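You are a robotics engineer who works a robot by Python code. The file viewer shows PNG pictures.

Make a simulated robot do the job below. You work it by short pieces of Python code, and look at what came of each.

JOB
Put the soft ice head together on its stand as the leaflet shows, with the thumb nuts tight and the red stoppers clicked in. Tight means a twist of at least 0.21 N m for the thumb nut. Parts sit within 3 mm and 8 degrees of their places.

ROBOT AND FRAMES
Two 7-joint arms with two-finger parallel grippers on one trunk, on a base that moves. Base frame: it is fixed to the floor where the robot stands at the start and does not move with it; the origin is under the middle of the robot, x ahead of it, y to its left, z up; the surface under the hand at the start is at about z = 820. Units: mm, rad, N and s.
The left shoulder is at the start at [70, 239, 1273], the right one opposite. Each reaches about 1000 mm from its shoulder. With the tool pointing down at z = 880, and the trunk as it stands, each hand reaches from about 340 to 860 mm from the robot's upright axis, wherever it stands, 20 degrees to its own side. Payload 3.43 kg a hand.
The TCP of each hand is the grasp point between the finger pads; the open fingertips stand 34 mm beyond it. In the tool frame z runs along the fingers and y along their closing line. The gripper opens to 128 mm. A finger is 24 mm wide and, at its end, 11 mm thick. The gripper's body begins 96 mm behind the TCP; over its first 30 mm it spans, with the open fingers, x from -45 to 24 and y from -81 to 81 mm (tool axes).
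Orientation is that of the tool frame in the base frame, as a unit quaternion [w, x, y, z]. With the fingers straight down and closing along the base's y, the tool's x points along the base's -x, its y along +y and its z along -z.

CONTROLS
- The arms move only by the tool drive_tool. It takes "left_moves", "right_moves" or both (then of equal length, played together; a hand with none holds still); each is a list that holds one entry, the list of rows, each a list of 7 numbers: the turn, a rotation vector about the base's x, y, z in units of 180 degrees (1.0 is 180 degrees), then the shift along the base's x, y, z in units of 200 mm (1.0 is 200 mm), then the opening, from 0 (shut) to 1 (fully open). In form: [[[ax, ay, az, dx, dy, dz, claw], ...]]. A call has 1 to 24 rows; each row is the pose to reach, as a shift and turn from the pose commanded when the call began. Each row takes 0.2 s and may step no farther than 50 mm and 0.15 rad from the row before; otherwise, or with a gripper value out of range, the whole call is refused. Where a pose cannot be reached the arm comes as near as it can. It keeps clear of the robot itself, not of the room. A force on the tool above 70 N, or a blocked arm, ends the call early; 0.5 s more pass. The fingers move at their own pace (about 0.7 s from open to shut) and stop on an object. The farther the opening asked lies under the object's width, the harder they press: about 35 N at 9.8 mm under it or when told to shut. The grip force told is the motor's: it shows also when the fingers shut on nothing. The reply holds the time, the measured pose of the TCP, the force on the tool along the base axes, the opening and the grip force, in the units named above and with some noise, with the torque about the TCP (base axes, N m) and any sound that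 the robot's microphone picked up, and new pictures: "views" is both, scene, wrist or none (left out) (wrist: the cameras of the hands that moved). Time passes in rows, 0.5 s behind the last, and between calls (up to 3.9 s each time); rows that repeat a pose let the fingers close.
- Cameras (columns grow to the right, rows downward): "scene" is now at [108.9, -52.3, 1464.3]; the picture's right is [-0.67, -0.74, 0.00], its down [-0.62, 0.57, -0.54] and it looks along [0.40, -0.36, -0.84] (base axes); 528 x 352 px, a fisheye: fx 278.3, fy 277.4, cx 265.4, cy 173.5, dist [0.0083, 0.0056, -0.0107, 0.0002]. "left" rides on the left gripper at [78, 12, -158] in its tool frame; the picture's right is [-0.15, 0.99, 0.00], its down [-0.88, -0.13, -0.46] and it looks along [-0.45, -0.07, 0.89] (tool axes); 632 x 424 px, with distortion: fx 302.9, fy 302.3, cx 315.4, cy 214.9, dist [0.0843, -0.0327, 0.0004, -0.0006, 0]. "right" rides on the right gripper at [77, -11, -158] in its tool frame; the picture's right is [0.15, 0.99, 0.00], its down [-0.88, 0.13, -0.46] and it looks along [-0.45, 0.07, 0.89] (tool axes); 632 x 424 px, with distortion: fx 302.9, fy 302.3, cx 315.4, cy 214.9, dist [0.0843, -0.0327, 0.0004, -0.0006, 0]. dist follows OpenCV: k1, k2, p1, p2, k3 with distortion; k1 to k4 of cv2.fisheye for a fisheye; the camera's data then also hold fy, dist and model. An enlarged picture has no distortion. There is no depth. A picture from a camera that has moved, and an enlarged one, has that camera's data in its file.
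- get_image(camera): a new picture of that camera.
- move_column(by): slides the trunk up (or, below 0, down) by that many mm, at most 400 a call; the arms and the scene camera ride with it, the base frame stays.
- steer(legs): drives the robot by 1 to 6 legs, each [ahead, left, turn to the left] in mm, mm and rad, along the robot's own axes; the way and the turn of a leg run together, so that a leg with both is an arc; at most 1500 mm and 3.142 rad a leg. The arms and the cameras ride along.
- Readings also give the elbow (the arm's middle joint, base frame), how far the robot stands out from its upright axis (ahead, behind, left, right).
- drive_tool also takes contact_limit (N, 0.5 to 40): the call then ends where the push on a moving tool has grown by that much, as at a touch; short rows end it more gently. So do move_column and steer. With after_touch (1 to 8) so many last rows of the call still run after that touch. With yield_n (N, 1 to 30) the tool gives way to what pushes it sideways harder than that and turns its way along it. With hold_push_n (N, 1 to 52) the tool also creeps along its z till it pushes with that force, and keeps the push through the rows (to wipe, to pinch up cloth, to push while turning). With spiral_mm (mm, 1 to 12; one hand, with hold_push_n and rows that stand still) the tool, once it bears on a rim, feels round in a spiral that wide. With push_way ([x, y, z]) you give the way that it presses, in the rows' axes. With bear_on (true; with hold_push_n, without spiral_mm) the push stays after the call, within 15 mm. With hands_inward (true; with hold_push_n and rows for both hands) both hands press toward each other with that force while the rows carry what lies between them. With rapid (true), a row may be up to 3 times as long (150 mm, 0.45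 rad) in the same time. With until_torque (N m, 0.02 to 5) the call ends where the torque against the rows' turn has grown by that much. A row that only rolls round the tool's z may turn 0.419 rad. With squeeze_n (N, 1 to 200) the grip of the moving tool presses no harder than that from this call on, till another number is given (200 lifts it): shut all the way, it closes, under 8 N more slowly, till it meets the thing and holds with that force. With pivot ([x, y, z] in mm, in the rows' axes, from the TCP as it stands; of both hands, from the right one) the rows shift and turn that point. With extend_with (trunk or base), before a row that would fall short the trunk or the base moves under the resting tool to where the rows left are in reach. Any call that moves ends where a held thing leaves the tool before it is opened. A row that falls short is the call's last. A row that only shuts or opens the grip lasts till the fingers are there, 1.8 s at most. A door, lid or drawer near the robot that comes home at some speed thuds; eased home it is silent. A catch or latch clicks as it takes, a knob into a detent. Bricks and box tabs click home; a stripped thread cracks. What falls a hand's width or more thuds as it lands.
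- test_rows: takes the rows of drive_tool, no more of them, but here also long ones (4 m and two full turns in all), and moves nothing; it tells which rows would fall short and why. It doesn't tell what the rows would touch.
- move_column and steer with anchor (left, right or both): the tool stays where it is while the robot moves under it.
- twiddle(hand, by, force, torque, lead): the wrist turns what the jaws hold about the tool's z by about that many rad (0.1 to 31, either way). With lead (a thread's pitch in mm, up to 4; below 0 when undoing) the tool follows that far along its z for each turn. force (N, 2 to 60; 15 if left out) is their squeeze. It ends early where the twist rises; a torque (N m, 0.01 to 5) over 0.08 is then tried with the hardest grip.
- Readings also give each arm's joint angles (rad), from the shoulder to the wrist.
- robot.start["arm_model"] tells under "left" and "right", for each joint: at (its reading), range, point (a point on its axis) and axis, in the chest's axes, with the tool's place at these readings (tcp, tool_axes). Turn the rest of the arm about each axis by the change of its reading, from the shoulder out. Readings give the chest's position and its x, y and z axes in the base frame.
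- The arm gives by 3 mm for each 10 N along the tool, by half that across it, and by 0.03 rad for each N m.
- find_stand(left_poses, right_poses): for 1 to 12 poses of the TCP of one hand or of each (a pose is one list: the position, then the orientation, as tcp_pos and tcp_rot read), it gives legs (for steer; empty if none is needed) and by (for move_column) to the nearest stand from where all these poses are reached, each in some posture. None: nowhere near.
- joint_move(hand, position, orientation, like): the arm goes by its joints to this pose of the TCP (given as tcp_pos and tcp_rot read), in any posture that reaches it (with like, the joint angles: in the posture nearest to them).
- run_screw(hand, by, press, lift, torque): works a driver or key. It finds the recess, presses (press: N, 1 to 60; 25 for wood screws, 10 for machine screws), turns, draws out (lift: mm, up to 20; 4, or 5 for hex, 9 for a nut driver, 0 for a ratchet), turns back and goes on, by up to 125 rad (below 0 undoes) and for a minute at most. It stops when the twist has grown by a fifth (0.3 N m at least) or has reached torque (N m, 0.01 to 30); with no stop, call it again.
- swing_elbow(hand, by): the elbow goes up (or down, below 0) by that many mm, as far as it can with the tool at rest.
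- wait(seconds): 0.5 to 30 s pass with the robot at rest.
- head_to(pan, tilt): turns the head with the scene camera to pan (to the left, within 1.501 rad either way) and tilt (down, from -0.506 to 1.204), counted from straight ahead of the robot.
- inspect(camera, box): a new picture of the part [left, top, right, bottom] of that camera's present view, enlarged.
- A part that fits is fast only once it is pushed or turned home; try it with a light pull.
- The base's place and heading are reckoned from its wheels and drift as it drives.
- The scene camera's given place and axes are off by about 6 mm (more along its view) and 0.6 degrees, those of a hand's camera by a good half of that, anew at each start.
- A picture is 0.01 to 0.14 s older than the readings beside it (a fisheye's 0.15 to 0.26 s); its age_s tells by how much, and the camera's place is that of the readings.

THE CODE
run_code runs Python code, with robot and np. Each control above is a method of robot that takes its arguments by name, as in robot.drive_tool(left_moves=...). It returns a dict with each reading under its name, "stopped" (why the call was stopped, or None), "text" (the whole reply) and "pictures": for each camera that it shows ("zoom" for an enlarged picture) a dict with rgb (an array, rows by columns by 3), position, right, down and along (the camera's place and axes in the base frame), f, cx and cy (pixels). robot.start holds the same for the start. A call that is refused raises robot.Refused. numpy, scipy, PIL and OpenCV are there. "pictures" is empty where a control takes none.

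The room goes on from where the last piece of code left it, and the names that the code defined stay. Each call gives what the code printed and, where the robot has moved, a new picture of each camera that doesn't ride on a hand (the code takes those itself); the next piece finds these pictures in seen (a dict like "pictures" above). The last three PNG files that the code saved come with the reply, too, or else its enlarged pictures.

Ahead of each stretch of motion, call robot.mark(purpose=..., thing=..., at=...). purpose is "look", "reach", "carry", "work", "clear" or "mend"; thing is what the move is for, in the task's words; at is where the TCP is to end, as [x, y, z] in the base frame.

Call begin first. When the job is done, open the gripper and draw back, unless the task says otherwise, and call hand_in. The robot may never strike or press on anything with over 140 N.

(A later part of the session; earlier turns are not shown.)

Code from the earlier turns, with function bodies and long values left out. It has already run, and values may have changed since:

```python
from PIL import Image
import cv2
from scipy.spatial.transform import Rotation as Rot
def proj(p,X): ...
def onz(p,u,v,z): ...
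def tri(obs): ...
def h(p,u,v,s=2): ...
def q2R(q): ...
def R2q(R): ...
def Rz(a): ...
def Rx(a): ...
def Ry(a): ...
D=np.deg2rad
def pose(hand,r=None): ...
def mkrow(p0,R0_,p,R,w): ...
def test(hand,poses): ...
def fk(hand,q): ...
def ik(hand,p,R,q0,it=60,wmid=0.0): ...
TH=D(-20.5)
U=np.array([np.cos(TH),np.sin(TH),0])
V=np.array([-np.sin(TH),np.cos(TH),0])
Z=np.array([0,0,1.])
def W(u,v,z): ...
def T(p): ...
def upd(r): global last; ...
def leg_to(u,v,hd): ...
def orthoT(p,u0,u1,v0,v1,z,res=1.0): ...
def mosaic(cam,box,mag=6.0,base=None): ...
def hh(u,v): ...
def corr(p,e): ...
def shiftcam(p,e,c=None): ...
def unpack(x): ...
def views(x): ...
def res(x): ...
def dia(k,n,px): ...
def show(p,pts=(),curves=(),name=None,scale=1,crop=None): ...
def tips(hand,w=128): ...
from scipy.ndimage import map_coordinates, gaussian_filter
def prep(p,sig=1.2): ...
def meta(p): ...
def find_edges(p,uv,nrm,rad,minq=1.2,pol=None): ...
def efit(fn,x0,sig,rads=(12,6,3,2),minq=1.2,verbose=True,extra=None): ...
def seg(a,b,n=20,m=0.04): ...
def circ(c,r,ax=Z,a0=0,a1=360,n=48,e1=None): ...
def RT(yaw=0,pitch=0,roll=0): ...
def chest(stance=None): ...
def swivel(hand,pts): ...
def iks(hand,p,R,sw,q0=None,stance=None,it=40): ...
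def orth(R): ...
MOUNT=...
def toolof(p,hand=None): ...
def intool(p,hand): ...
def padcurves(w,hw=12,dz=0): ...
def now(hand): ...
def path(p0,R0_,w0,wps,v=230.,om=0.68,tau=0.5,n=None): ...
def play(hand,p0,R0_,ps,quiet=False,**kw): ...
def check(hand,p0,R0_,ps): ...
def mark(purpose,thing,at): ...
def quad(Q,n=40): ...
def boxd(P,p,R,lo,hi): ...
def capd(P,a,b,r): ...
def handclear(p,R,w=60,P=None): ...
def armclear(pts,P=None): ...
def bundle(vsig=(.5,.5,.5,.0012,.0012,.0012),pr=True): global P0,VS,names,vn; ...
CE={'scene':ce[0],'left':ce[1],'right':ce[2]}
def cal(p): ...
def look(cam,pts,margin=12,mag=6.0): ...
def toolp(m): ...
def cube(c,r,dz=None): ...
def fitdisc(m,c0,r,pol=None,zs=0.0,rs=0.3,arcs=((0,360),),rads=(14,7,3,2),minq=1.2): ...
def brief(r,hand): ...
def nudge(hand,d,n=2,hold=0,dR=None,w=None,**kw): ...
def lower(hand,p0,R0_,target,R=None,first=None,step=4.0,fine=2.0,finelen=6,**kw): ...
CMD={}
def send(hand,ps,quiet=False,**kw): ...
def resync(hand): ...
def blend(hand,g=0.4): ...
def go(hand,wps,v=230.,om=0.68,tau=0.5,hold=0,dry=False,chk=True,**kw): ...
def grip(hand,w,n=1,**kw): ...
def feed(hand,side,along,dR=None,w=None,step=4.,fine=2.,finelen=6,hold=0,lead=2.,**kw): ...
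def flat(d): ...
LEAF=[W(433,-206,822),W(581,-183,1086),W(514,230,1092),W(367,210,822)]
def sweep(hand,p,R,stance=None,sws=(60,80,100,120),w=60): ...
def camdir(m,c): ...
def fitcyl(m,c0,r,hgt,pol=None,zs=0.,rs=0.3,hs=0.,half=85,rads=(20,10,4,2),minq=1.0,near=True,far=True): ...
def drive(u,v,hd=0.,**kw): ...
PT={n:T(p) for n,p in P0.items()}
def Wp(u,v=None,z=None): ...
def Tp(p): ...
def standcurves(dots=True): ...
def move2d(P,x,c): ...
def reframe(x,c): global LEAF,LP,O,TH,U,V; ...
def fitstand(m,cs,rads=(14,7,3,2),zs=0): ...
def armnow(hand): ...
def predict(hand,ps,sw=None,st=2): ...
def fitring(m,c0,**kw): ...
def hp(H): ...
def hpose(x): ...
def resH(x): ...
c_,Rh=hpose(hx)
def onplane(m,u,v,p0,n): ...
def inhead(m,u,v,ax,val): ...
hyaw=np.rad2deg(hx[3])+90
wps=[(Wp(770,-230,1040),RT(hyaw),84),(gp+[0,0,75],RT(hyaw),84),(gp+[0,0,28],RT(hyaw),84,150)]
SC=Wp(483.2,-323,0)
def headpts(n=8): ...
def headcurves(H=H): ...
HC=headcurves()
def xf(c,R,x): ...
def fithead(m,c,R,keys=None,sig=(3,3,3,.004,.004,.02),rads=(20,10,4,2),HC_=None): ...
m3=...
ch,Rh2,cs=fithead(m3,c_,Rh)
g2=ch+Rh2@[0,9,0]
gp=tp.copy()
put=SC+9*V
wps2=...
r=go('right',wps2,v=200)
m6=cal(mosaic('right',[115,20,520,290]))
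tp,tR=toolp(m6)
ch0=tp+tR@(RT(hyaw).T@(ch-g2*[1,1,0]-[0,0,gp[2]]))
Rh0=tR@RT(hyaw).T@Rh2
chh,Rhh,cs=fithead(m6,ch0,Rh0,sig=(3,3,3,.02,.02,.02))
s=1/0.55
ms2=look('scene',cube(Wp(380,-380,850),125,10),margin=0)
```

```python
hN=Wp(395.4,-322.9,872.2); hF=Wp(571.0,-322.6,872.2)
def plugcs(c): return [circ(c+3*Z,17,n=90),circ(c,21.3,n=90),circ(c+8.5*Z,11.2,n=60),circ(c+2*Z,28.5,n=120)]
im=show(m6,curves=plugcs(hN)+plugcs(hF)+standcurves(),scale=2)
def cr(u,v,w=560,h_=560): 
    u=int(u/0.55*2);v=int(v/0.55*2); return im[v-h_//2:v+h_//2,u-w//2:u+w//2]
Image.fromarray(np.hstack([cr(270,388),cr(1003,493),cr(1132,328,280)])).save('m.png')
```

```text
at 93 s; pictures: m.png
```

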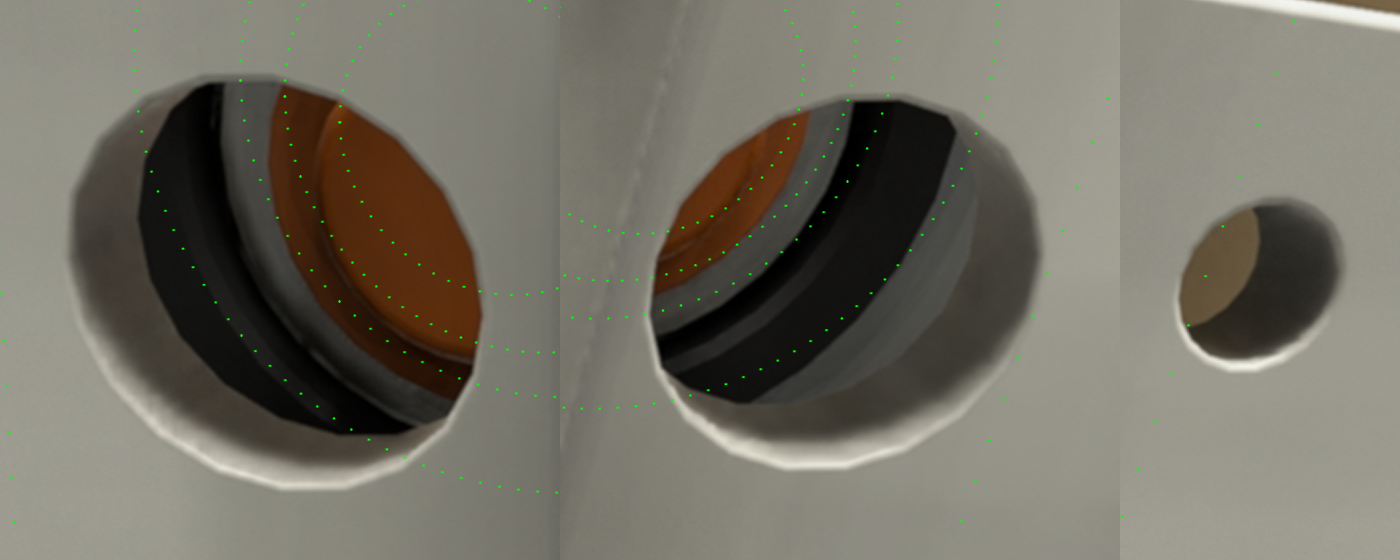

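```python
def boxpts(lo,hi): return np.array([[a,b,c] for a in(lo[0],hi[0]) for b in(lo[1],hi[1]) for c in(lo[2],hi[2])],float)
def fillhull(mask,m,P,val=1):
    uv=proj(m,P).astype(np.float32); cv2.fillConvexPoly(mask,cv2.convexHull(uv).round().astype(np.int32),val)
def headmask(m,c,R,er=7):
    sh=m['rgb'].shape[:2]; k=np.zeros(sh,np.uint8)
    fillhull(k,m,c+boxpts((-125,-57.7,0),(125,60,12))@R.T)
    for a,b,rr in[(88,0,12.8),(-88,0,12.8)]+[(sa*105,sb*42,4.8) for sa in(-1,1) for sb in(-1,1)]:
        t=np.zeros(sh,np.uint8); t2=np.zeros(sh,np.uint8); fillhull(t,m,c+circ([a,b,12],rr)@R.T); fillhull(t2,m,c+circ([a,b,0],rr)@R.T); k[(t&t2)>0]=0
    fillhull(k,m,c+boxpts((-60,-57.7,0),(60,60,48.4))@R.T)
    for a0,a1 in[(-60,-50.5),(-29.5,-10.5),(10.5,29.5),(50.5,60)]: fillhull(k,m,c+boxpts((a0,-77.5,48),(a1,-40,68.6))@R.T)
    return cv2.dilate(k,np.ones((2*er+1,2*er+1),np.uint8))==0
m6s=dict(m6); m6s['mask']=headmask(m6,chh,Rhh)
c0=Wp(483.2,-323,900)
SM=[circ(Wp(u,-417.6,822.8),12,n=40) for u in(444.1,484,523.9)]+[circ(hN+3*Z,17,n=120),circ(hF+3*Z,17,n=120),circ(hN,21.3,n=120),circ(hF,21.3,n=120)]
SM+=[seg(Wp(355.2,-437.3,822.6),Wp(355.2,-380,822.6),20),seg(Wp(613.1,-437,822.6),Wp(613.1,-380,822.6),20),seg(Wp(355.2,-437.3,822.6),Wp(420,-437.2,822.6),20)]
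def fn(x):
    c1,R1=xf(c0,np.eye(3),x); return [(m6s,c1+(k-c0)@R1.T) for k in SM]
x=efit(fn,[2.2,3.3,0,0,0,0],[2,2,2,.005,.005,.005],rads=(12,7,4,3)); print(x*[1,1,1,1e3,1e3,1e3],efit.sd*[1,1,1,1e3,1e3,1e3],efit.per)
xs_=x.copy(); cs=[k[1] for k in fn(x)]
im=show(m6,curves=cs,scale=1)
Image.fromarray(np.vstack([im[0:260,800:2200],np.hstack([im[540:860,300:700],im[740:1060,1600:2000],im[0:320,300:900]])])).save('m.png')
```

```text
edges 71 of 660 median px 0.34
[ 2.85  4.4  -1.    2.56 14.   10.51] [0.12 0.17 0.12 2.38 1.33 0.61] [(3, 40), (3, 40), (5, 40), (2, 120), (13, 120), (15, 120), (9, 120), (0, 20), (8, 20), (13, 20)]
at 93 s; pictures: m.png
```

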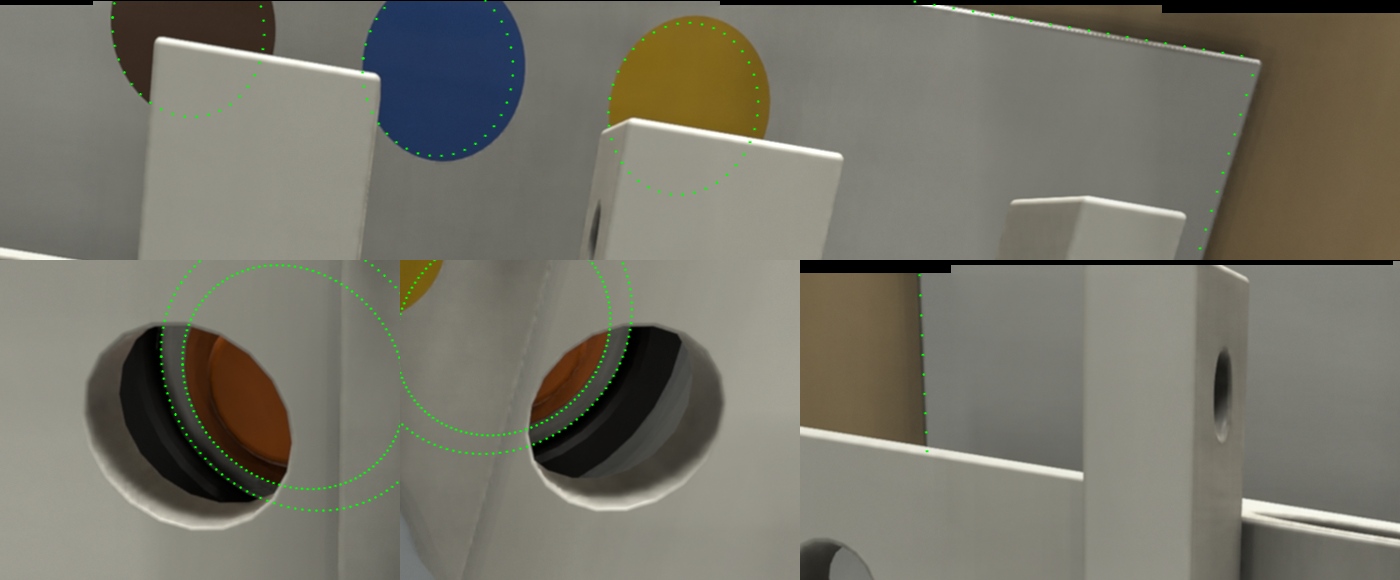

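```python
SM=[circ(Wp(u,-417.6,822.8),13,n=60) for u in(444.1,484,523.9)]+[circ(hN+3*Z,17,n=160),circ(hF+3*Z,17,n=160),circ(hN-0.5*Z,21.5,n=160),circ(hF-0.5*Z,21.5,n=160)]
SM+=[seg(Wp(354.5,-437.3,822.6),Wp(354.5,-380,822.6),10),seg(Wp(613.4,-437,822.6),Wp(613.4,-380,822.6),10)]
for sg in([2,2,2,.005,.005,.005],[2,2,2,0,0,.005]):
    x=efit(fn,[2.2,3.3,0,0,0,0.004],sg,rads=(10,6,4,3)); print(x*[1,1,1,1e3,1e3,1e3],efit.sd*[1,1,1,1e3,1e3,1e3],efit.per)
cs=[k[1] for k in fn(x)]
im=show(m6,curves=cs,scale=1)
Image.fromarray(np.vstack([im[0:260,800:2200],np.hstack([im[540:860,300:700],im[740:1060,1600:2000],im[0:320,300:900]])])).save('m.png')
```

```text
edges 112 of 840 median px 0.39
[  1.05   5.1   -0.87 -11.19 -10.82   0.69] [0.15 0.12 0.11 1.59 2.15 0.6 ] [(19, 60), (23, 60), (10, 60), (1, 160), (32, 160), (15, 160), (9, 160), (3, 10), (0, 10)]
edges 100 of 840 median px 0.41
[ 1.85  4.2  -0.91  0.    0.    0.93] [0.04 0.04 0.08 0.   0.   0.52] [(14, 60), (28, 60), (9, 60), (0, 160), (7, 160), (23, 160), (10, 160), (9, 10), (0, 10)]
at 93 s; pictures: m.png
```

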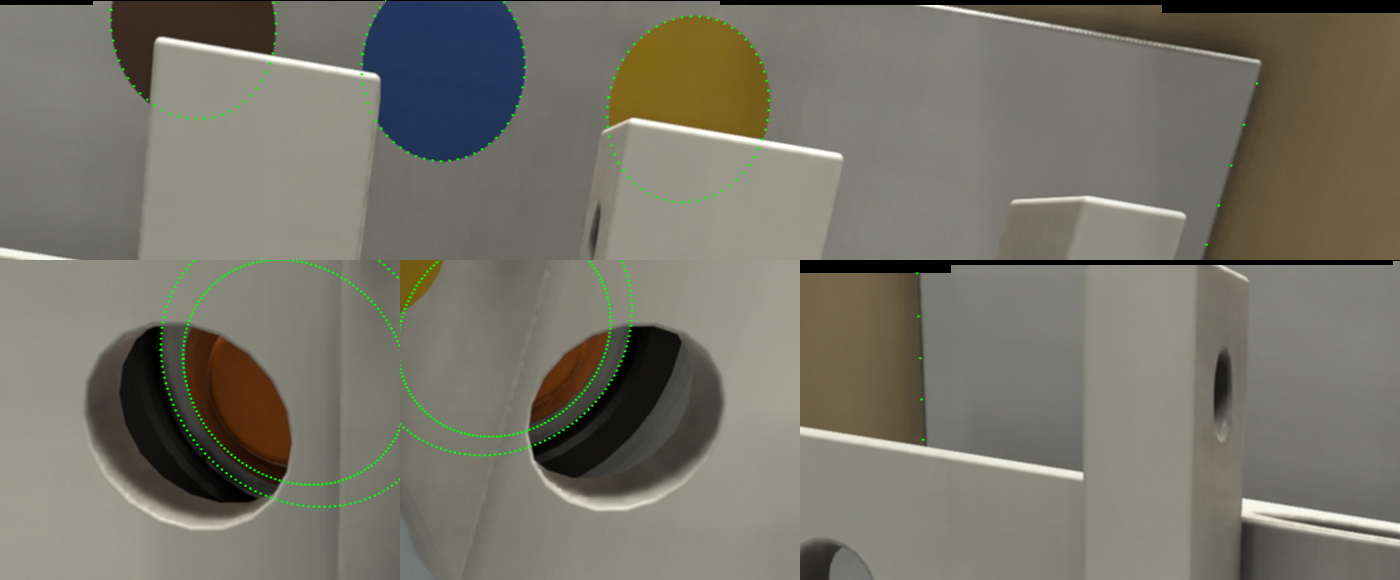

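```python
d=W(483.2+1.85-Tp(chh)[0],-322.9+4.2-Tp(chh)[1],0); print(T(d))
mark('carry','head',tp+d-[0,0,42])
r=feed('right',d,[0,0,-46],dR=-0.0015*Z,lead=1.5,step=3.5,contact_limit=6)
m7=cal(mosaic('right',[115,20,520,290],mag=3)); tp,tR=toolp(m7); show(m7,name='m.png');
```

```text
[1.28 4.49 0.  ]
right t=96.9 tcp [ 484.4 -311.8  962.8] F [ -0.7   1.4 -10.4] M [ 0.13 -0.04  0.04] w 69.8 g 35.0 q [ 1.11  0.64 -1.87  2.22  0.92 -1.38  0.13] elbow [ 498. -637. 1283.]
  STOPPED: stopped in row 15 (right hand): the force on the tool changed by as much as was asked; the commanded pose now lies on the row's line, as far along as the tool got {'stopped in row 15 (right hand)': "the force on the tool changed by as much as was asked; the commanded pose now lies on the row's line, as far along as the tool got"}
   at [ 485.3 -311.7  962.2]
at 97 s; pictures: scene, m.png
```

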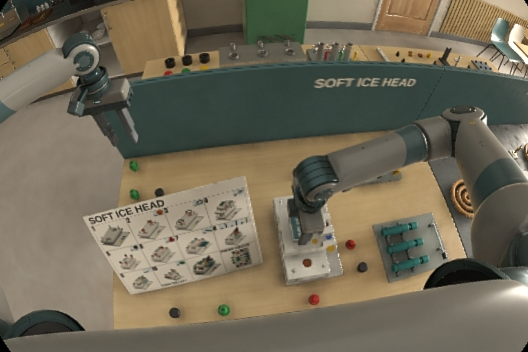

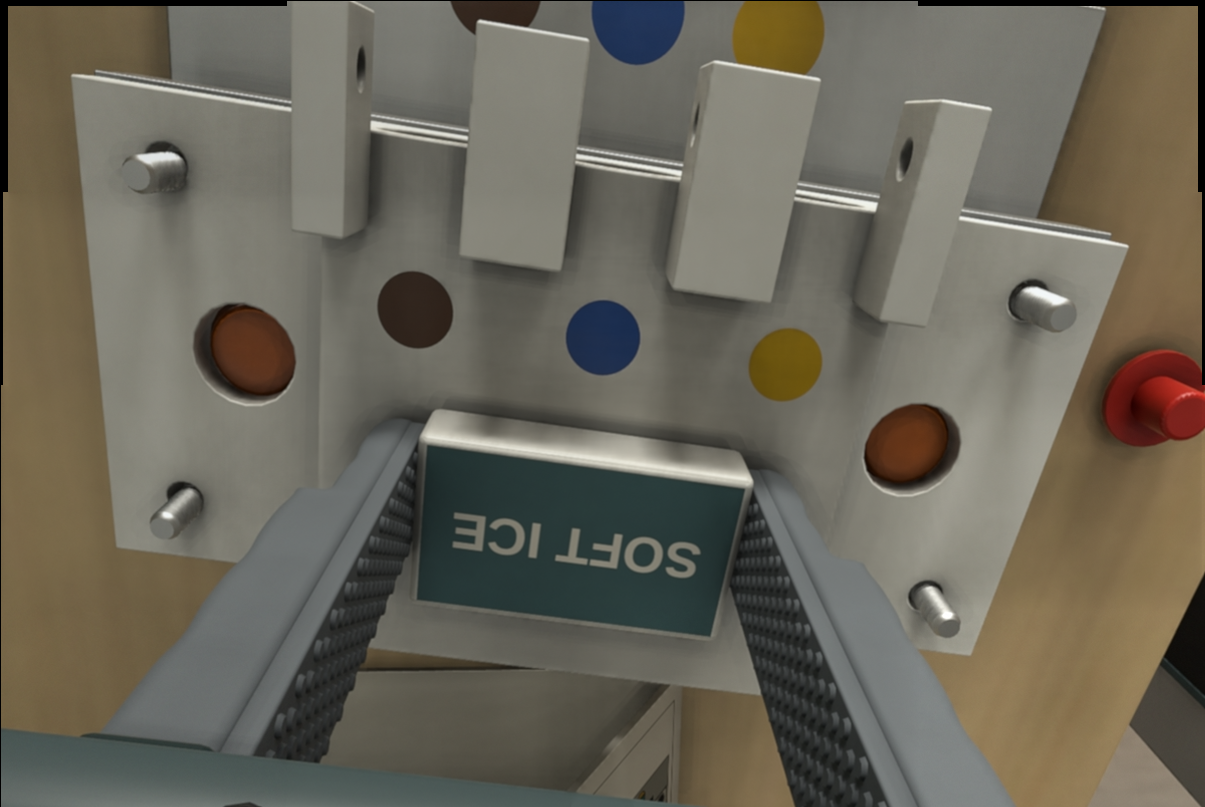

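```python
CMD['right']=(now('right')[0],CMD['right'][1])
r=feed('right',[0,0,0],[0,0,-4.5],lead=1.5,fine=1.5,hold=2)
```

```text
right t=97.9 tcp [ 484.2 -311.4  962.6] F [-1.4 -1.7  1.8] M [-0.04 -0.12  0.12] w 69.8 g 35.1 q [ 1.11  0.64 -1.87  2.22  0.92 -1.38  0.13] elbow [ 501. -633. 1284.]
   at [ 484.6 -311.   962.9]
at 98 s; pictures: scene
```

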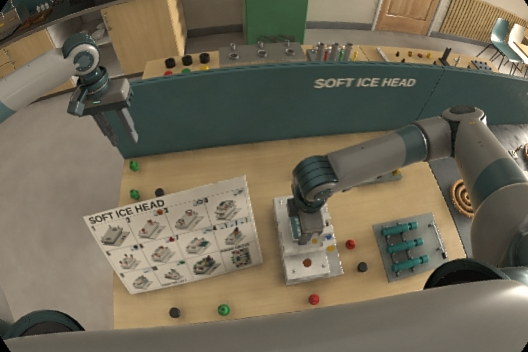

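```python
tp,tR=now('right'); CMD['right']=(CMD['right'][0]+[0,0,0],CMD['right'][1])
mark('clear','head',tp+[0,0,45])
p0,R0_=CMD['right']
r=send('right',[(p0+[0,0,1],R0_,80),(p0+[0,0,3],R0_,82)],quiet=True)
nt=Wp(PT['nutF']); nt[2]=851
mark('reach','thumb nut',[nt[0],nt[1],875])
r=go('right',[(tp+[0,0,48],RT(90),82),([nt[0],nt[1],1000],RT(90),44),([nt[0],nt[1],900],RT(90),44,170)])
m3=look('right',cube(nt-10*Z,22,15)); tp,tR=toolp(m3)
show(m3,curves=[circ(nt,14),circ(nt-31*Z,10)],name='m.png');
```

```text
right t=102.2 tcp [ 712.6 -362.1  899.1] F [-0.  -0.5  0.3] M [0.02 0.02 0.  ] w 44.5 g 0.0 q [ 1.16  0.55 -1.78  1.45  1.24 -1.13 -0.55] elbow [ 526. -602. 1294.]
   at [ 713.6 -361.1  899.3] off [ 0.4  2.1 -0.7] rot mrad [-1.7  3.8 -4.4]
at 102 s; pictures: scene, m.png
```

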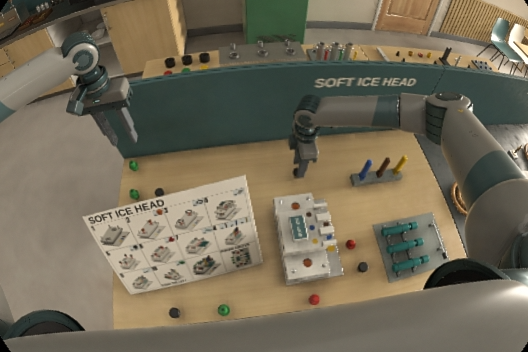

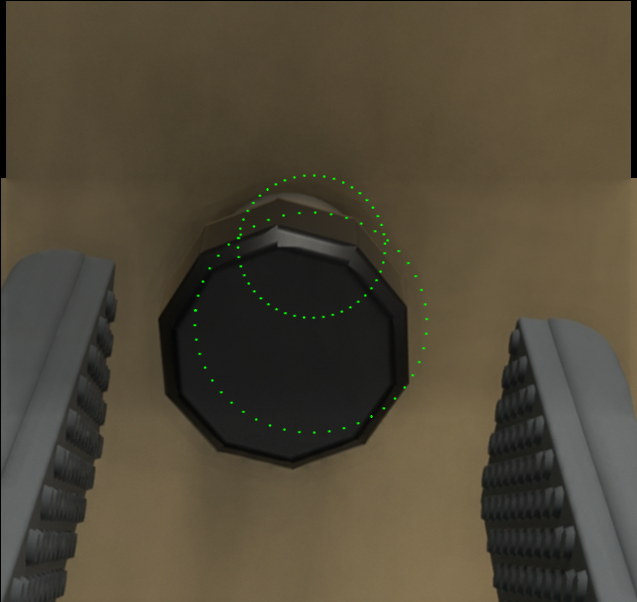

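```python
vx=np.array([(278,226),(355,246),(406,305),(409,382),(366,442),(293,468),(219,450),(165,393),(159,319),(200,254)])
Pv=np.array([onz(m3,u,v,850) for u,v in vx]); cn=Pv.mean(0); d=T(Pv-cn); print(Tp(cn),np.hypot(d[:,0],d[:,1]),np.rad2deg(np.arctan2(d[:,1],d[:,0]))%36)
def deca(c,R,ph,dz=0): return [c+R*(np.cos(ph+k*np.pi/5)*U+np.sin(ph+k*np.pi/5)*V)+dz*Z for k in range(11)]
def nutcurves(m,c,R,ph,lim=0.25):
    vs=deca(c,R,ph); e=camdir(m,c); o=[]
    for k in range(10):
        nrm=((vs[k]+vs[k+1])/2-c)/R
        o.append(seg(vs[k],vs[k+1],6,.15))
    return o
def findnut(m,c0,R=15.4,search=6):
    """dark ten-sided knob: coarse search, then edge fit of its far and side flats"""
    g=prep(m).mean(-1); best=None; e=camdir(m,c0)
    for du in np.arange(-search,search+.1,0.5):
        for dv in np.arange(-search,search+.1,0.5):
            c=c0+du*U+dv*V; a=proj(m,circ(c,R-1.6,a0=70,a1=290,n=24,e1=e)); b=proj(m,circ(c,R+1.0,a0=70,a1=290,n=24,e1=e))
            s=np.clip(map_coordinates(g,b.T[::-1],order=1)-map_coordinates(g,a.T[::-1],order=1),-20,40).mean()
            if best is None or s>best[0]: best=(s,c)
    c1=best[1]; best=None
    for ph in D(np.arange(0,36,2.)):
        def cs(x):
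            c=c1+x[0]*U+x[1]*V; vs=deca(c,R+x[3],ph+x[2]); v0=deca(c1,R,ph)
            return [seg(vs[k],vs[k+1],6,.12) for k in range(10) if ((v0[k]+v0[k+1])/2-c1)@e<0.35*R]
        if round(np.rad2deg(ph))%12: continue
        x=efit(lambda x:[(m,k) for k in cs(x)],[0,0,0,0],[2,2,.3,.2],rads=(8,5,3),verbose=False); sc=sum(a for a,b in efit.per)/sum(b for a,b in efit.per)
        if best is None or sc>best[0]: best=(sc,c1+x[0]*U+x[1]*V,R+x[3],(ph+x[2])%(np.pi/5),cs(x))
    print('nut',Tp(best[1]),'R %.2f phase %.1f inliers %.2f'%(best[2],np.rad2deg(best[3]),best[0])); return best[1:]
c,Rn,ph,cs=findnut(m3,np.array([nt[0],nt[1],850]))
show(m3,curves=cs,name='m.png');
```

```text
[ 716.29 -359.21  850.  ] [15.63 15.65 15.77 15.78 15.76 15.75 15.69 15.88 15.74 15.77] [28.53 29.38 29.67 28.83 29.46 29.11 29.6  28.54 29.12 29.4 ]
nut [ 716.38 -359.19  850.  ] R 15.80 phase 28.9 inliers 0.83
at 102 s; pictures: m.png
```

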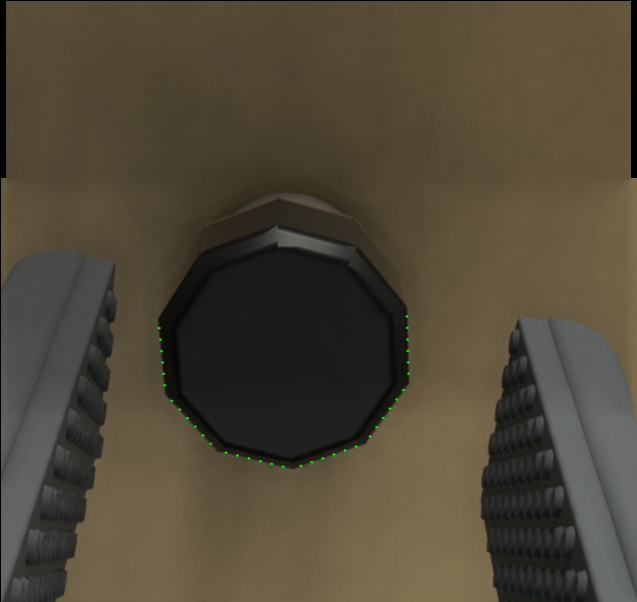

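```python
def yawof(R): 
    x=-R[:,0]; return np.rad2deg(np.arctan2(x@V,x@U))
def flatyaw(ph,want):
    y=np.rad2deg(ph)+18-90; return want+((y-want+18)%36-18)
ya=flatyaw(ph,90); print(ya,yawof(tR))
p0,R0_=CMD['right']; d=flat(c-tp)
r=send('right',path(p0,R0_,44,[(p0+d+[0,0,-9],RT(ya),40,60),(p0+d+[0,0,875.5-tp[2]],RT(ya),40,60)],tau=0.3))
r=grip('right',15)
tp,tR=now('right'); zg=tp[2]
st=Wp(588.4,-364.8,905.5)+W(1.5,2.5,0)
mark('carry','thumb nut',[st[0],st[1],960])
r=go('right',[(tp+[0,0,100],RT(ya),15),([st[0],st[1],1010],RT(90),15),([st[0],st[1],998],RT(90),15,80)])
m6=look('right',cube(st-10*Z,14,12)+cube(st+55*Z,20,12),margin=15); tp,tR=toolp(m6)
cn,Rn,ph2,cs=findnut(m6,tp+tR@[0,0,25.5],R=15.77,search=2)
show(m6,curves=cs+[circ(st,3)],name='m.png');
```

```text
100.85289075451692 89.74879824110852
right t=103.8 tcp [ 714.6 -360.7  874.9] F [ 0.1 -0.5  0.6] M [-0.01  0.02  0.01] w 40.7 g 0.0 q [ 1.14  0.52 -1.8   1.39  1.24 -1.08 -0.76] elbow [ 527. -593. 1283.]
right t=104.5 tcp [ 714.5 -361.1  874.9] F [ 0.1 -0.3  0.7] M [ 0.02 -0.    0.  ] w 30.6 g 35.1 q [ 1.14  0.52 -1.8   1.39  1.24 -1.08 -0.76] elbow [ 527. -593. 1283.]
right t=106.7 tcp [ 588.  -362.9  999.2] F [ 0.3 -1.3 -0.3] M [-0.05 -0.03 -0.03] w 30.6 g 35.1 q [ 1.25  0.74 -1.8   2.04  1.15 -1.3  -0.19] elbow [ 495. -673. 1342.]
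   at [ 588.  -362.3 1000.2] off [-1.5  0.1  2.2] rot mrad [ 3.7  5.8 -0.2]
nut [ 588.46 -362.87  974.65] R 15.82 phase 17.3 inliers 0.53
at 107 s; pictures: scene, m.png
```

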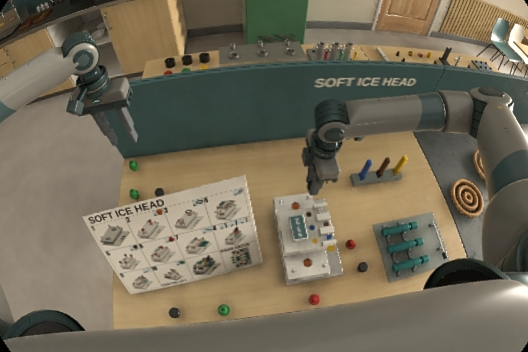

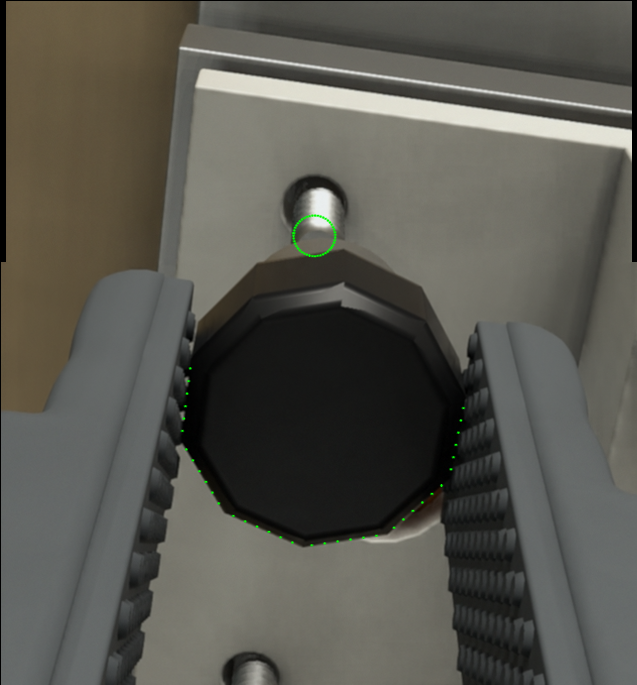

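```python
print('hole',Tp(onz(m6,315.5,207,887.6)),'tip',Tp(onz(m6,317,252,905.5)))
m6b=cal(mosaic('right',[150,20,520,290])); 
hc0=Wp(484.7,-320.5,875.6); Rh0=Rz(TH)
fm=np.zeros(m6b['rgb'].shape[:2],np.uint8); fillhull(fm,m6b,tp+boxpts((-13,-42,-96),(13,42,36))@tR.T); fillhull(fm,m6b,tp+boxpts((-45,-85,-140),(26,85,-96))@tR.T); m6b['mask']=cv2.dilate(fm,np.ones((15,15),np.uint8))==0
hc1,Rh1,cs=fithead(m6b,hc0,Rh0,sig=(3,3,2,.004,.004,.01))
print('hole by head',Tp(hc1+Rh1@[105,-42,12]))
im=show(m6,curves=[circ(hc1+Rh1@[105,-42,12],5,n=24),circ(hc1+Rh1@[105,-42,30],3.9,n=24)],scale=4,crop=(1000,600,1560,1160)); 
im2=show(m6b,curves=cs,scale=0.4); Image.fromarray(np.hstack([im,cv2.resize(im2,(int(im2.shape[1]*560/im2.shape[0]),560))])).save('m.png')
```

```text
hole [ 589.68 -361.34  887.6 ] tip [ 589.12 -359.93  905.5 ]
edges 103 of 392 median px 0.15
head [ 484.66 -319.81  876.22] yaw 0.25 tilt mrad [ 1.26 -3.14] sd [0.07 0.08 0.1  0.84 0.65 0.39]
hole by head [ 589.86 -361.38  887.96]
at 107 s; pictures: m.png
```

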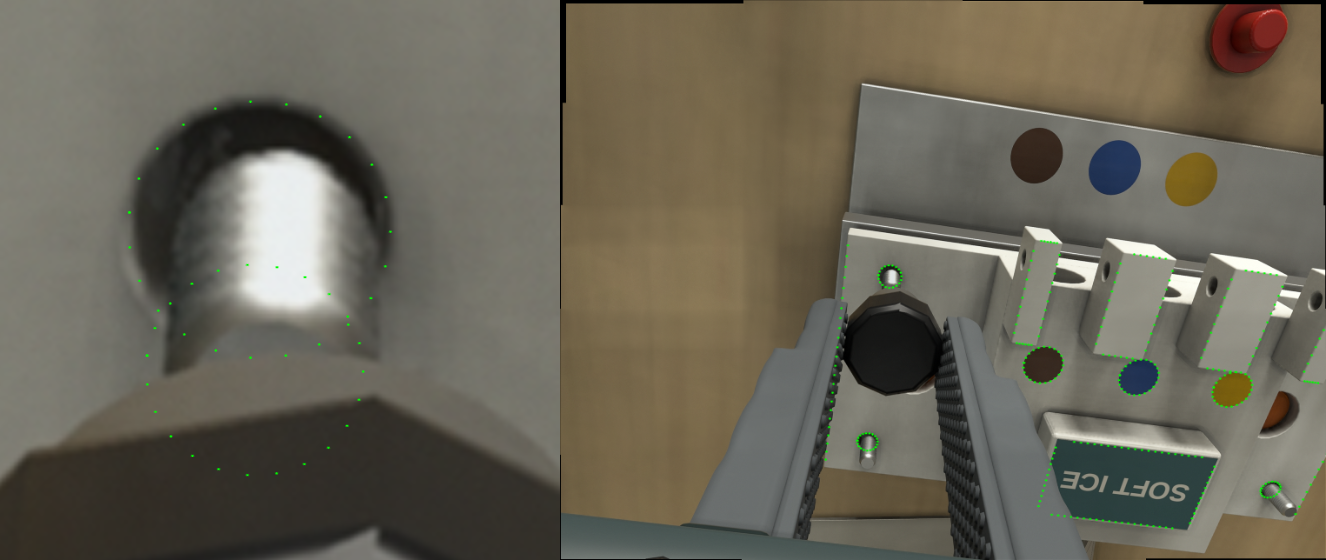

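```python
HEADP=(Tp(hc1),Rh1)
r=feed('right',W(0.85,2.6,0),[0,0,944-tp[2]],step=4,fine=2.5,finelen=22,contact_limit=4)
m7=look('right',cube(st-10*Z,14,12)+cube(st+25*Z,20,12),margin=15); tp,tR=toolp(m7); show(m7,name='m.png');
```

```text
right t=109.5 tcp [ 590.4 -359.8  962.1] F [-0.1 -0.6 -0.5] M [-0.03  0.01  0.01] w 30.6 g 34.7 q [ 1.2   0.72 -1.81  1.98  1.09 -1.26 -0.19] elbow [ 494. -661. 1320.]
  STOPPED: stopped in row 12 (right hand): the force on the tool changed by as much as was asked; the commanded pose now lies on the row's line, as far along as the tool got {'stopped in row 12 (right hand)': "the force on the tool changed by as much as was asked; the commanded pose now lies on the row's line, as far along as the tool got"}
   at [ 591.3 -358.7  963.3]
at 110 s; pictures: scene, m.png
```

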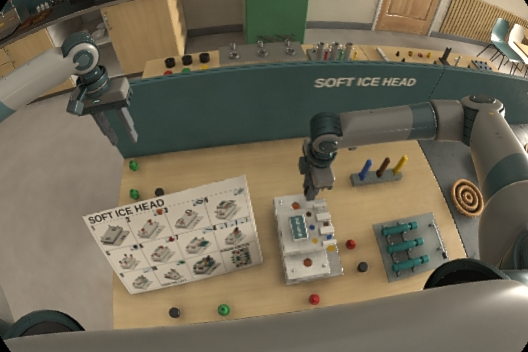

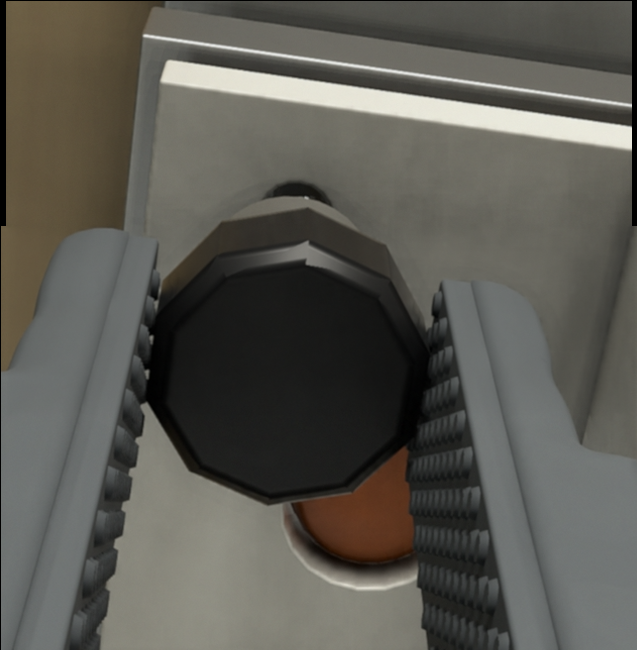

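```python
def handmask(m,w,grow=7):
    tp,tR=toolp(m); fm=np.zeros(m['rgb'].shape[:2],np.uint8)
    fillhull(fm,m,tp+boxpts((-13,-w/2-13,0),(13,w/2+13,36))@tR.T); fillhull(fm,m,tp+boxpts((-14,-w/2-24,-96),(14,w/2+24,10))@tR.T); fillhull(fm,m,tp+boxpts((-45,-85,-130),(26,85,-96))@tR.T)
    return cv2.dilate(fm,np.ones((2*grow+1,2*grow+1),np.uint8))==0
def headnow(hand,w,box=(120,10,520,290),sig=(3,3,2,.003,.003,.01),rads=(20,10,4,2),c0=None):
    m=cal(mosaic(hand,list(box))); m['mask']=handmask(m,w)
    c,R,cs=fithead(m,Wp(HEADP[0]) if c0 is None else c0,Rz(TH+D(0.2)),sig=sig,rads=rads); del m['mask']; return m,c,R,cs
m8,hc1,Rh1,cs=headnow('right',31); tp,tR=toolp(m8)
cn,Rn,ph2,cs2=findnut(m8,tp+tR@[0,0,25.5],R=15.77,search=2)
stud=hc1+Rh1@[105-0.65,-42+1.1,30]; print('stud',Tp(stud),'nut bottom',Tp(cn+tR[:,2]*30),'diff',T(stud-cn-tR[:,2]*30))
show(m8,curves=cs+cs2,name='m.png',scale=0.45);
```

```text
edges 69 of 392 median px 0.27
head [ 486.55 -320.16  875.36] yaw 0.26 tilt mrad [-1.69 -1.16] sd [0.1  0.1  0.14 1.13 0.84 0.5 ]
nut [ 591.92 -359.52  937.82] R 15.91 phase 17.9 inliers 0.72
stud [ 591.03 -360.62  905.49] nut bottom [ 591.93 -359.47  907.82] diff [-0.9  -1.15 -2.34]
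at 110 s; pictures: m.png
```

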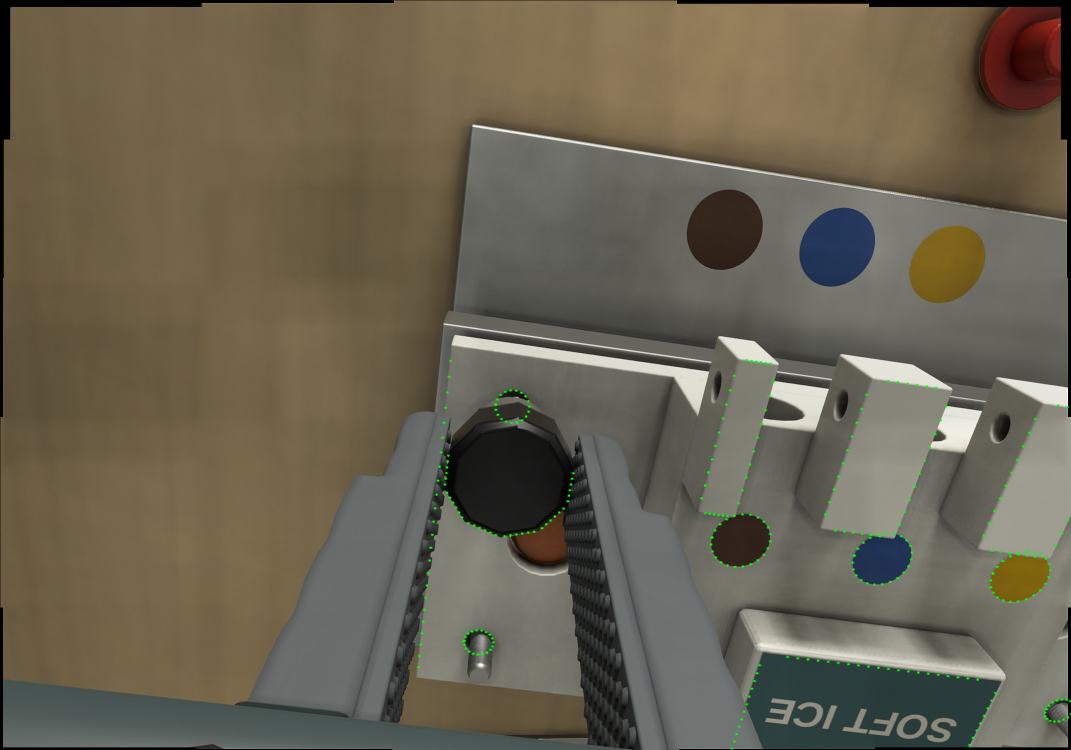

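```python
p0,R0_=CMD['right']
r=send('right',[(p0+W(-0.9,-1.1,0.3),R0_,15)],quiet=True)
r=send('right',[(*CMD['right'],15)]*2,hold_push_n=8,spiral_mm=2.5)
print([l for l in r['text'].split('\n') if not l.startswith(('left_','right_','chest','stands','head','trunk','robot'))])
m7=look('right',cube(st-10*Z,14,12)+cube(st+25*Z,20,12),margin=15); tp,tR=toolp(m7); show(m7,name='m.png'); print(Tp(tp))
```

```text
right t=117.7 tcp [ 588.2 -361.2  948.3] F [ 1.7  3.3 -2.1] M [ 0.03 -0.05 -0.03] w 30.6 g 35.0 q [ 1.16  0.72 -1.8   1.96  1.06 -1.23 -0.2 ] elbow [ 489. -667. 1311.]
  STOPPED: stopped in row 2 (right hand): it sank and bears again, or is held from two sides; the commanded pose is now the measured one {'the right tool went since the first touch': [-0.4, -0.3, -0.1], 'stopped in row 2 (right hand)': 'it sank and bears again, or is held from two sides; the commanded pose is now the measured one'}
['time_s: 117.7', "right joints allow a turn about the tool's z of: [3.84, -3.142]", 'the right tool went since the first touch: [-0.4, -0.3, -0.1]', 'stopped in row 2 (right hand): it sank and bears again, or is held from two sides; the commanded pose is now the measured one']
[ 587.64 -360.54  949.79]
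at 118 s; pictures: scene, m.png
```

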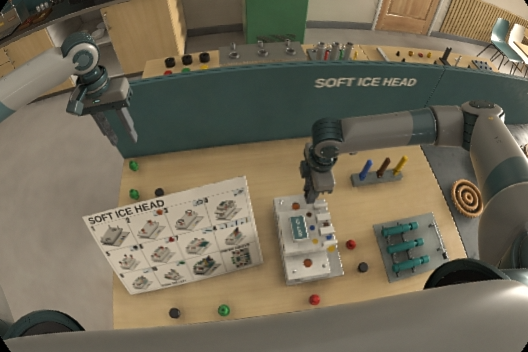

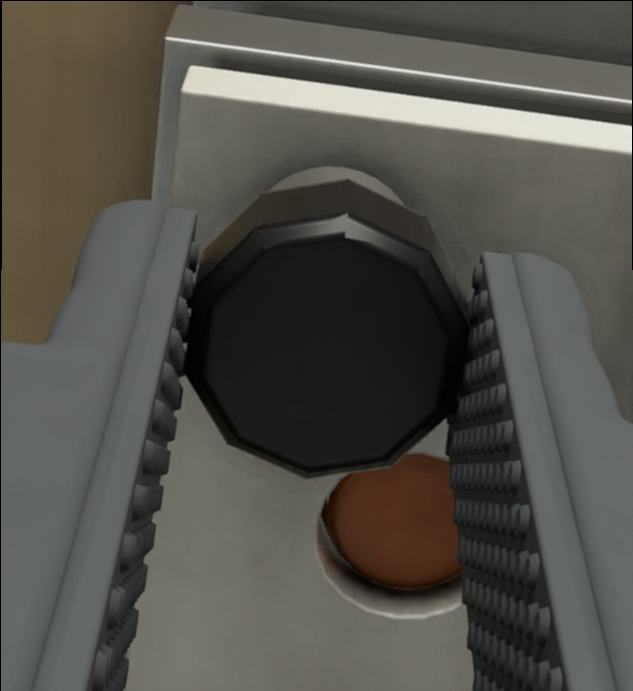

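```python
def extra(r): print([l for l in r['text'].split('\n') if not l.startswith(('left_','right_','chest','stands','head','trunk','robot','time'))])
mark('work','thumb nut',tp-[0,0,5])
r=upd(robot.twiddle(hand='right',by=31,force=15,torque=0.3,lead=1.25)); brief(r,'right'); extra(r)
tp,tR=now('right'); print(Tp(tp),yawof(tR))
m7=look('right',cube(st-10*Z,24,12)+cube(st+15*Z,24,12),margin=10); show(m7,name='m.png');
```

```text
right t=184.7 tcp [ 589.2 -363.6  947.9] F [-0.2 -0.3  0.5] M [-0.03  0.01  0.03] w 47.4 g 0.0 q [ 0.39  0.52 -0.71  1.96  0.68 -1.86  1.83] elbow [ 348. -602. 1109.]
  STOPPED: the twist at the wrist rose to the torque asked for {'strokes': 8, 'fingers rolled': 18.5}
['fingers rolled: 18.5', 'strokes: 8', 'stopped: the twist at the wrist rose to the torque asked for']
[ 589.12 -363.82  948.49] -56.26117776230642
at 185 s; pictures: scene, m.png
```

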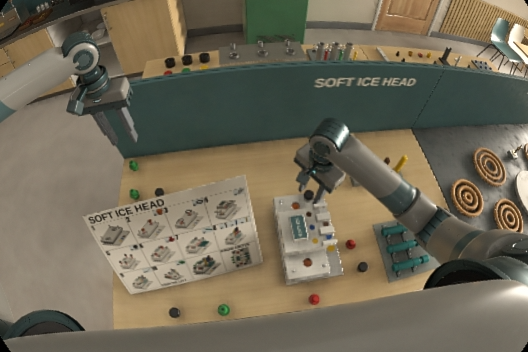

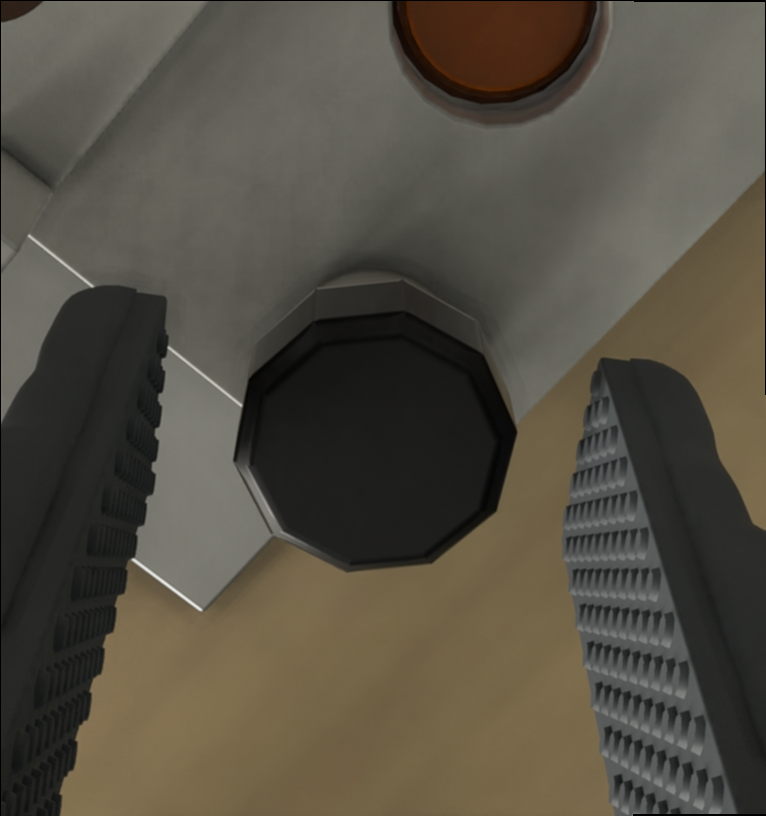

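```python
armnow('right')
m8,hc1,Rh1,cs=headnow('right',48,box=(120,0,520,290),c0=Wp(484.7,-322,875.6)); tp,tR=toolp(m8)
stud=hc1+Rh1@[105-0.65,-42+1.1,42]
cn,Rn,ph2,cs2=findnut(m8,stud,R=15.77,search=2); print('stud',Tp(stud),'depth ratio',15.8/Rn)
ms=look('scene',cube(stud-10*Z,25,15),margin=2); print(ms['rgb'].shape)
im=show(ms,scale=2,crop=(228,228,828,828)); im2=show(m8,curves=cs+cs2,scale=0.4)
Image.fromarray(np.hstack([im,cv2.resize(im2,(int(im2.shape[1]*600/im2.shape[0]),600))])).save('m.png')
```

```text
swivel 47 leaflet clear {'upper': 388, 'fore': 147, 'fing': 159, 'body': 126, 'cam': 76, 'wrist': 129}
edges 38 of 392 median px 0.26
head [ 485.92 -323.57  875.77] yaw 0.21 tilt mrad [-1.31 -4.91] sd [0.05 0.11 0.14 2.13 0.9  0.64]
nut [ 590.23 -363.65  917.7 ] R 16.10 phase 11.7 inliers 0.56
stud [ 590.36 -364.3   917.7 ] depth ratio 0.9811691192214167
(528, 528, 3)
at 185 s; pictures: m.png
```

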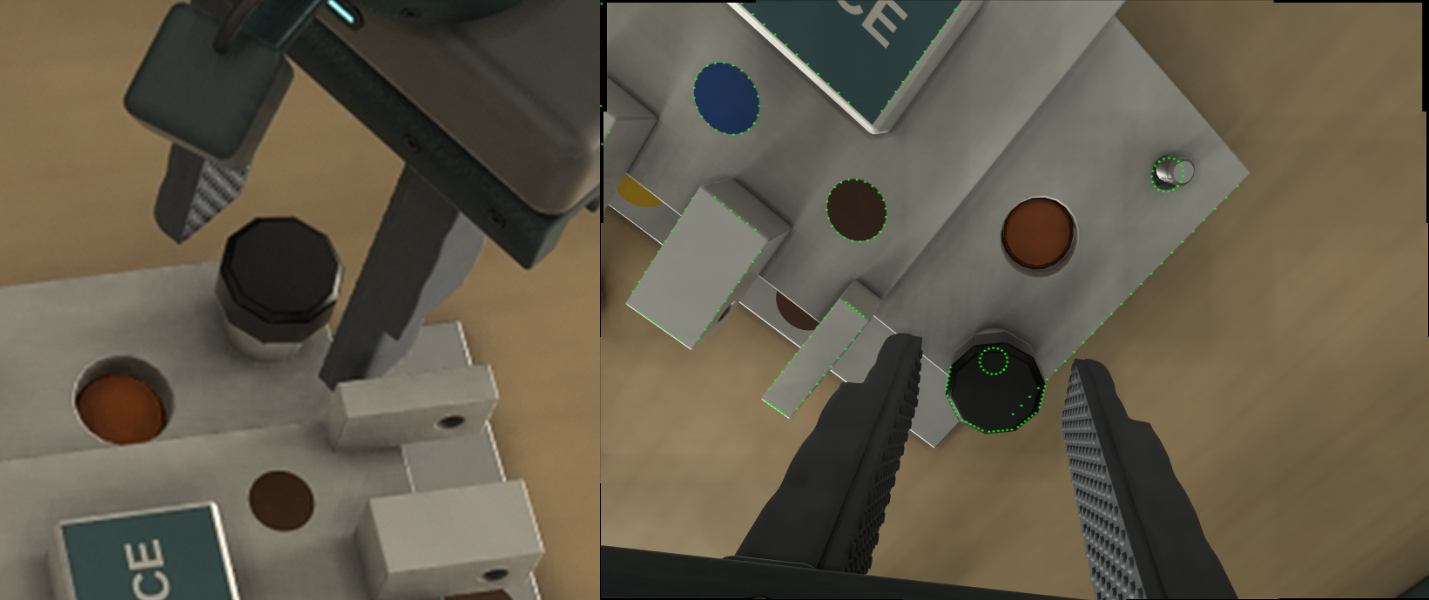

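```python
vx=np.array([(315,321),(404,311),(483,351),(517,432),(496,512),(433,562),(348,571),(273,536),(233,460),(248,379)])
Pv=np.array([onz(m7,u,v,917.7) for u,v in vx]); cn=Pv.mean(0); d=T(Pv-cn); print(Tp(cn),np.hypot(d[:,0],d[:,1]).mean())
pl_=cal({**robot.get_image(camera='left')['pictures']['left'],'cam':'left'}); print(proj(pl_,stud))
ml=look('left',cube(stud-10*Z,25,15),margin=2); show(ml,name='m.png');
```

```text
[ 590.69 -364.23  917.7 ] 16.129181749243614
[-84.13  98.85]
at 185 s; pictures: m.png
```

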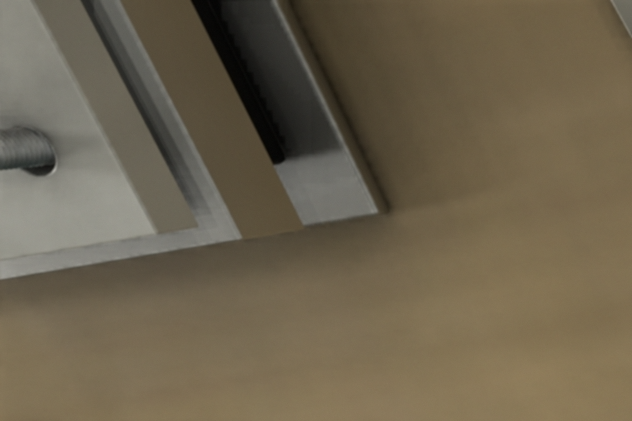

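```python
tp,tR=now('right')
def boxedges(lo,hi,n=14):
    P=boxpts(lo,hi); return [seg(P[i],P[j],n,0) for i in range(8) for j in range(i+1,8) if bin(i^j).count('1')==1]
mg=look('scene',np.vstack([tp+boxpts((-50,-90,-240),(110,90,34))@tR.T,[LEAF[1]+20*V]]),margin=3)
cs=[tp+k@tR.T for k in boxedges((-45,-81,-126),(24,81,-96))]+[seg(LEAF[0],LEAF[1],40,0),seg(LEAF[1],LEAF[2],60,0)]
show(mg,curves=cs,pts=[tp+tR@MOUNT['right'][0]],name='m.png',scale=1.5);
g=intool(cal({**now.pic,'cam':'right'}),'right'); g=corr(g,CE['right'])
print([onz(g,u/1.5,v/1.5,-96) for u,v in((90,393),(815,470))],[onz(g,u/1.5,v/1.5,-104) for u,v in((0,470),(900,568))])
```

```text
[array([ 23.  , -63.12, -96.  ]), array([ 23.89,  61.45, -96.  ])] [array([  13.15,  -72.2 , -104.  ]), array([  11.08,   77.65, -104.  ])]
at 185 s; pictures: m.png
```

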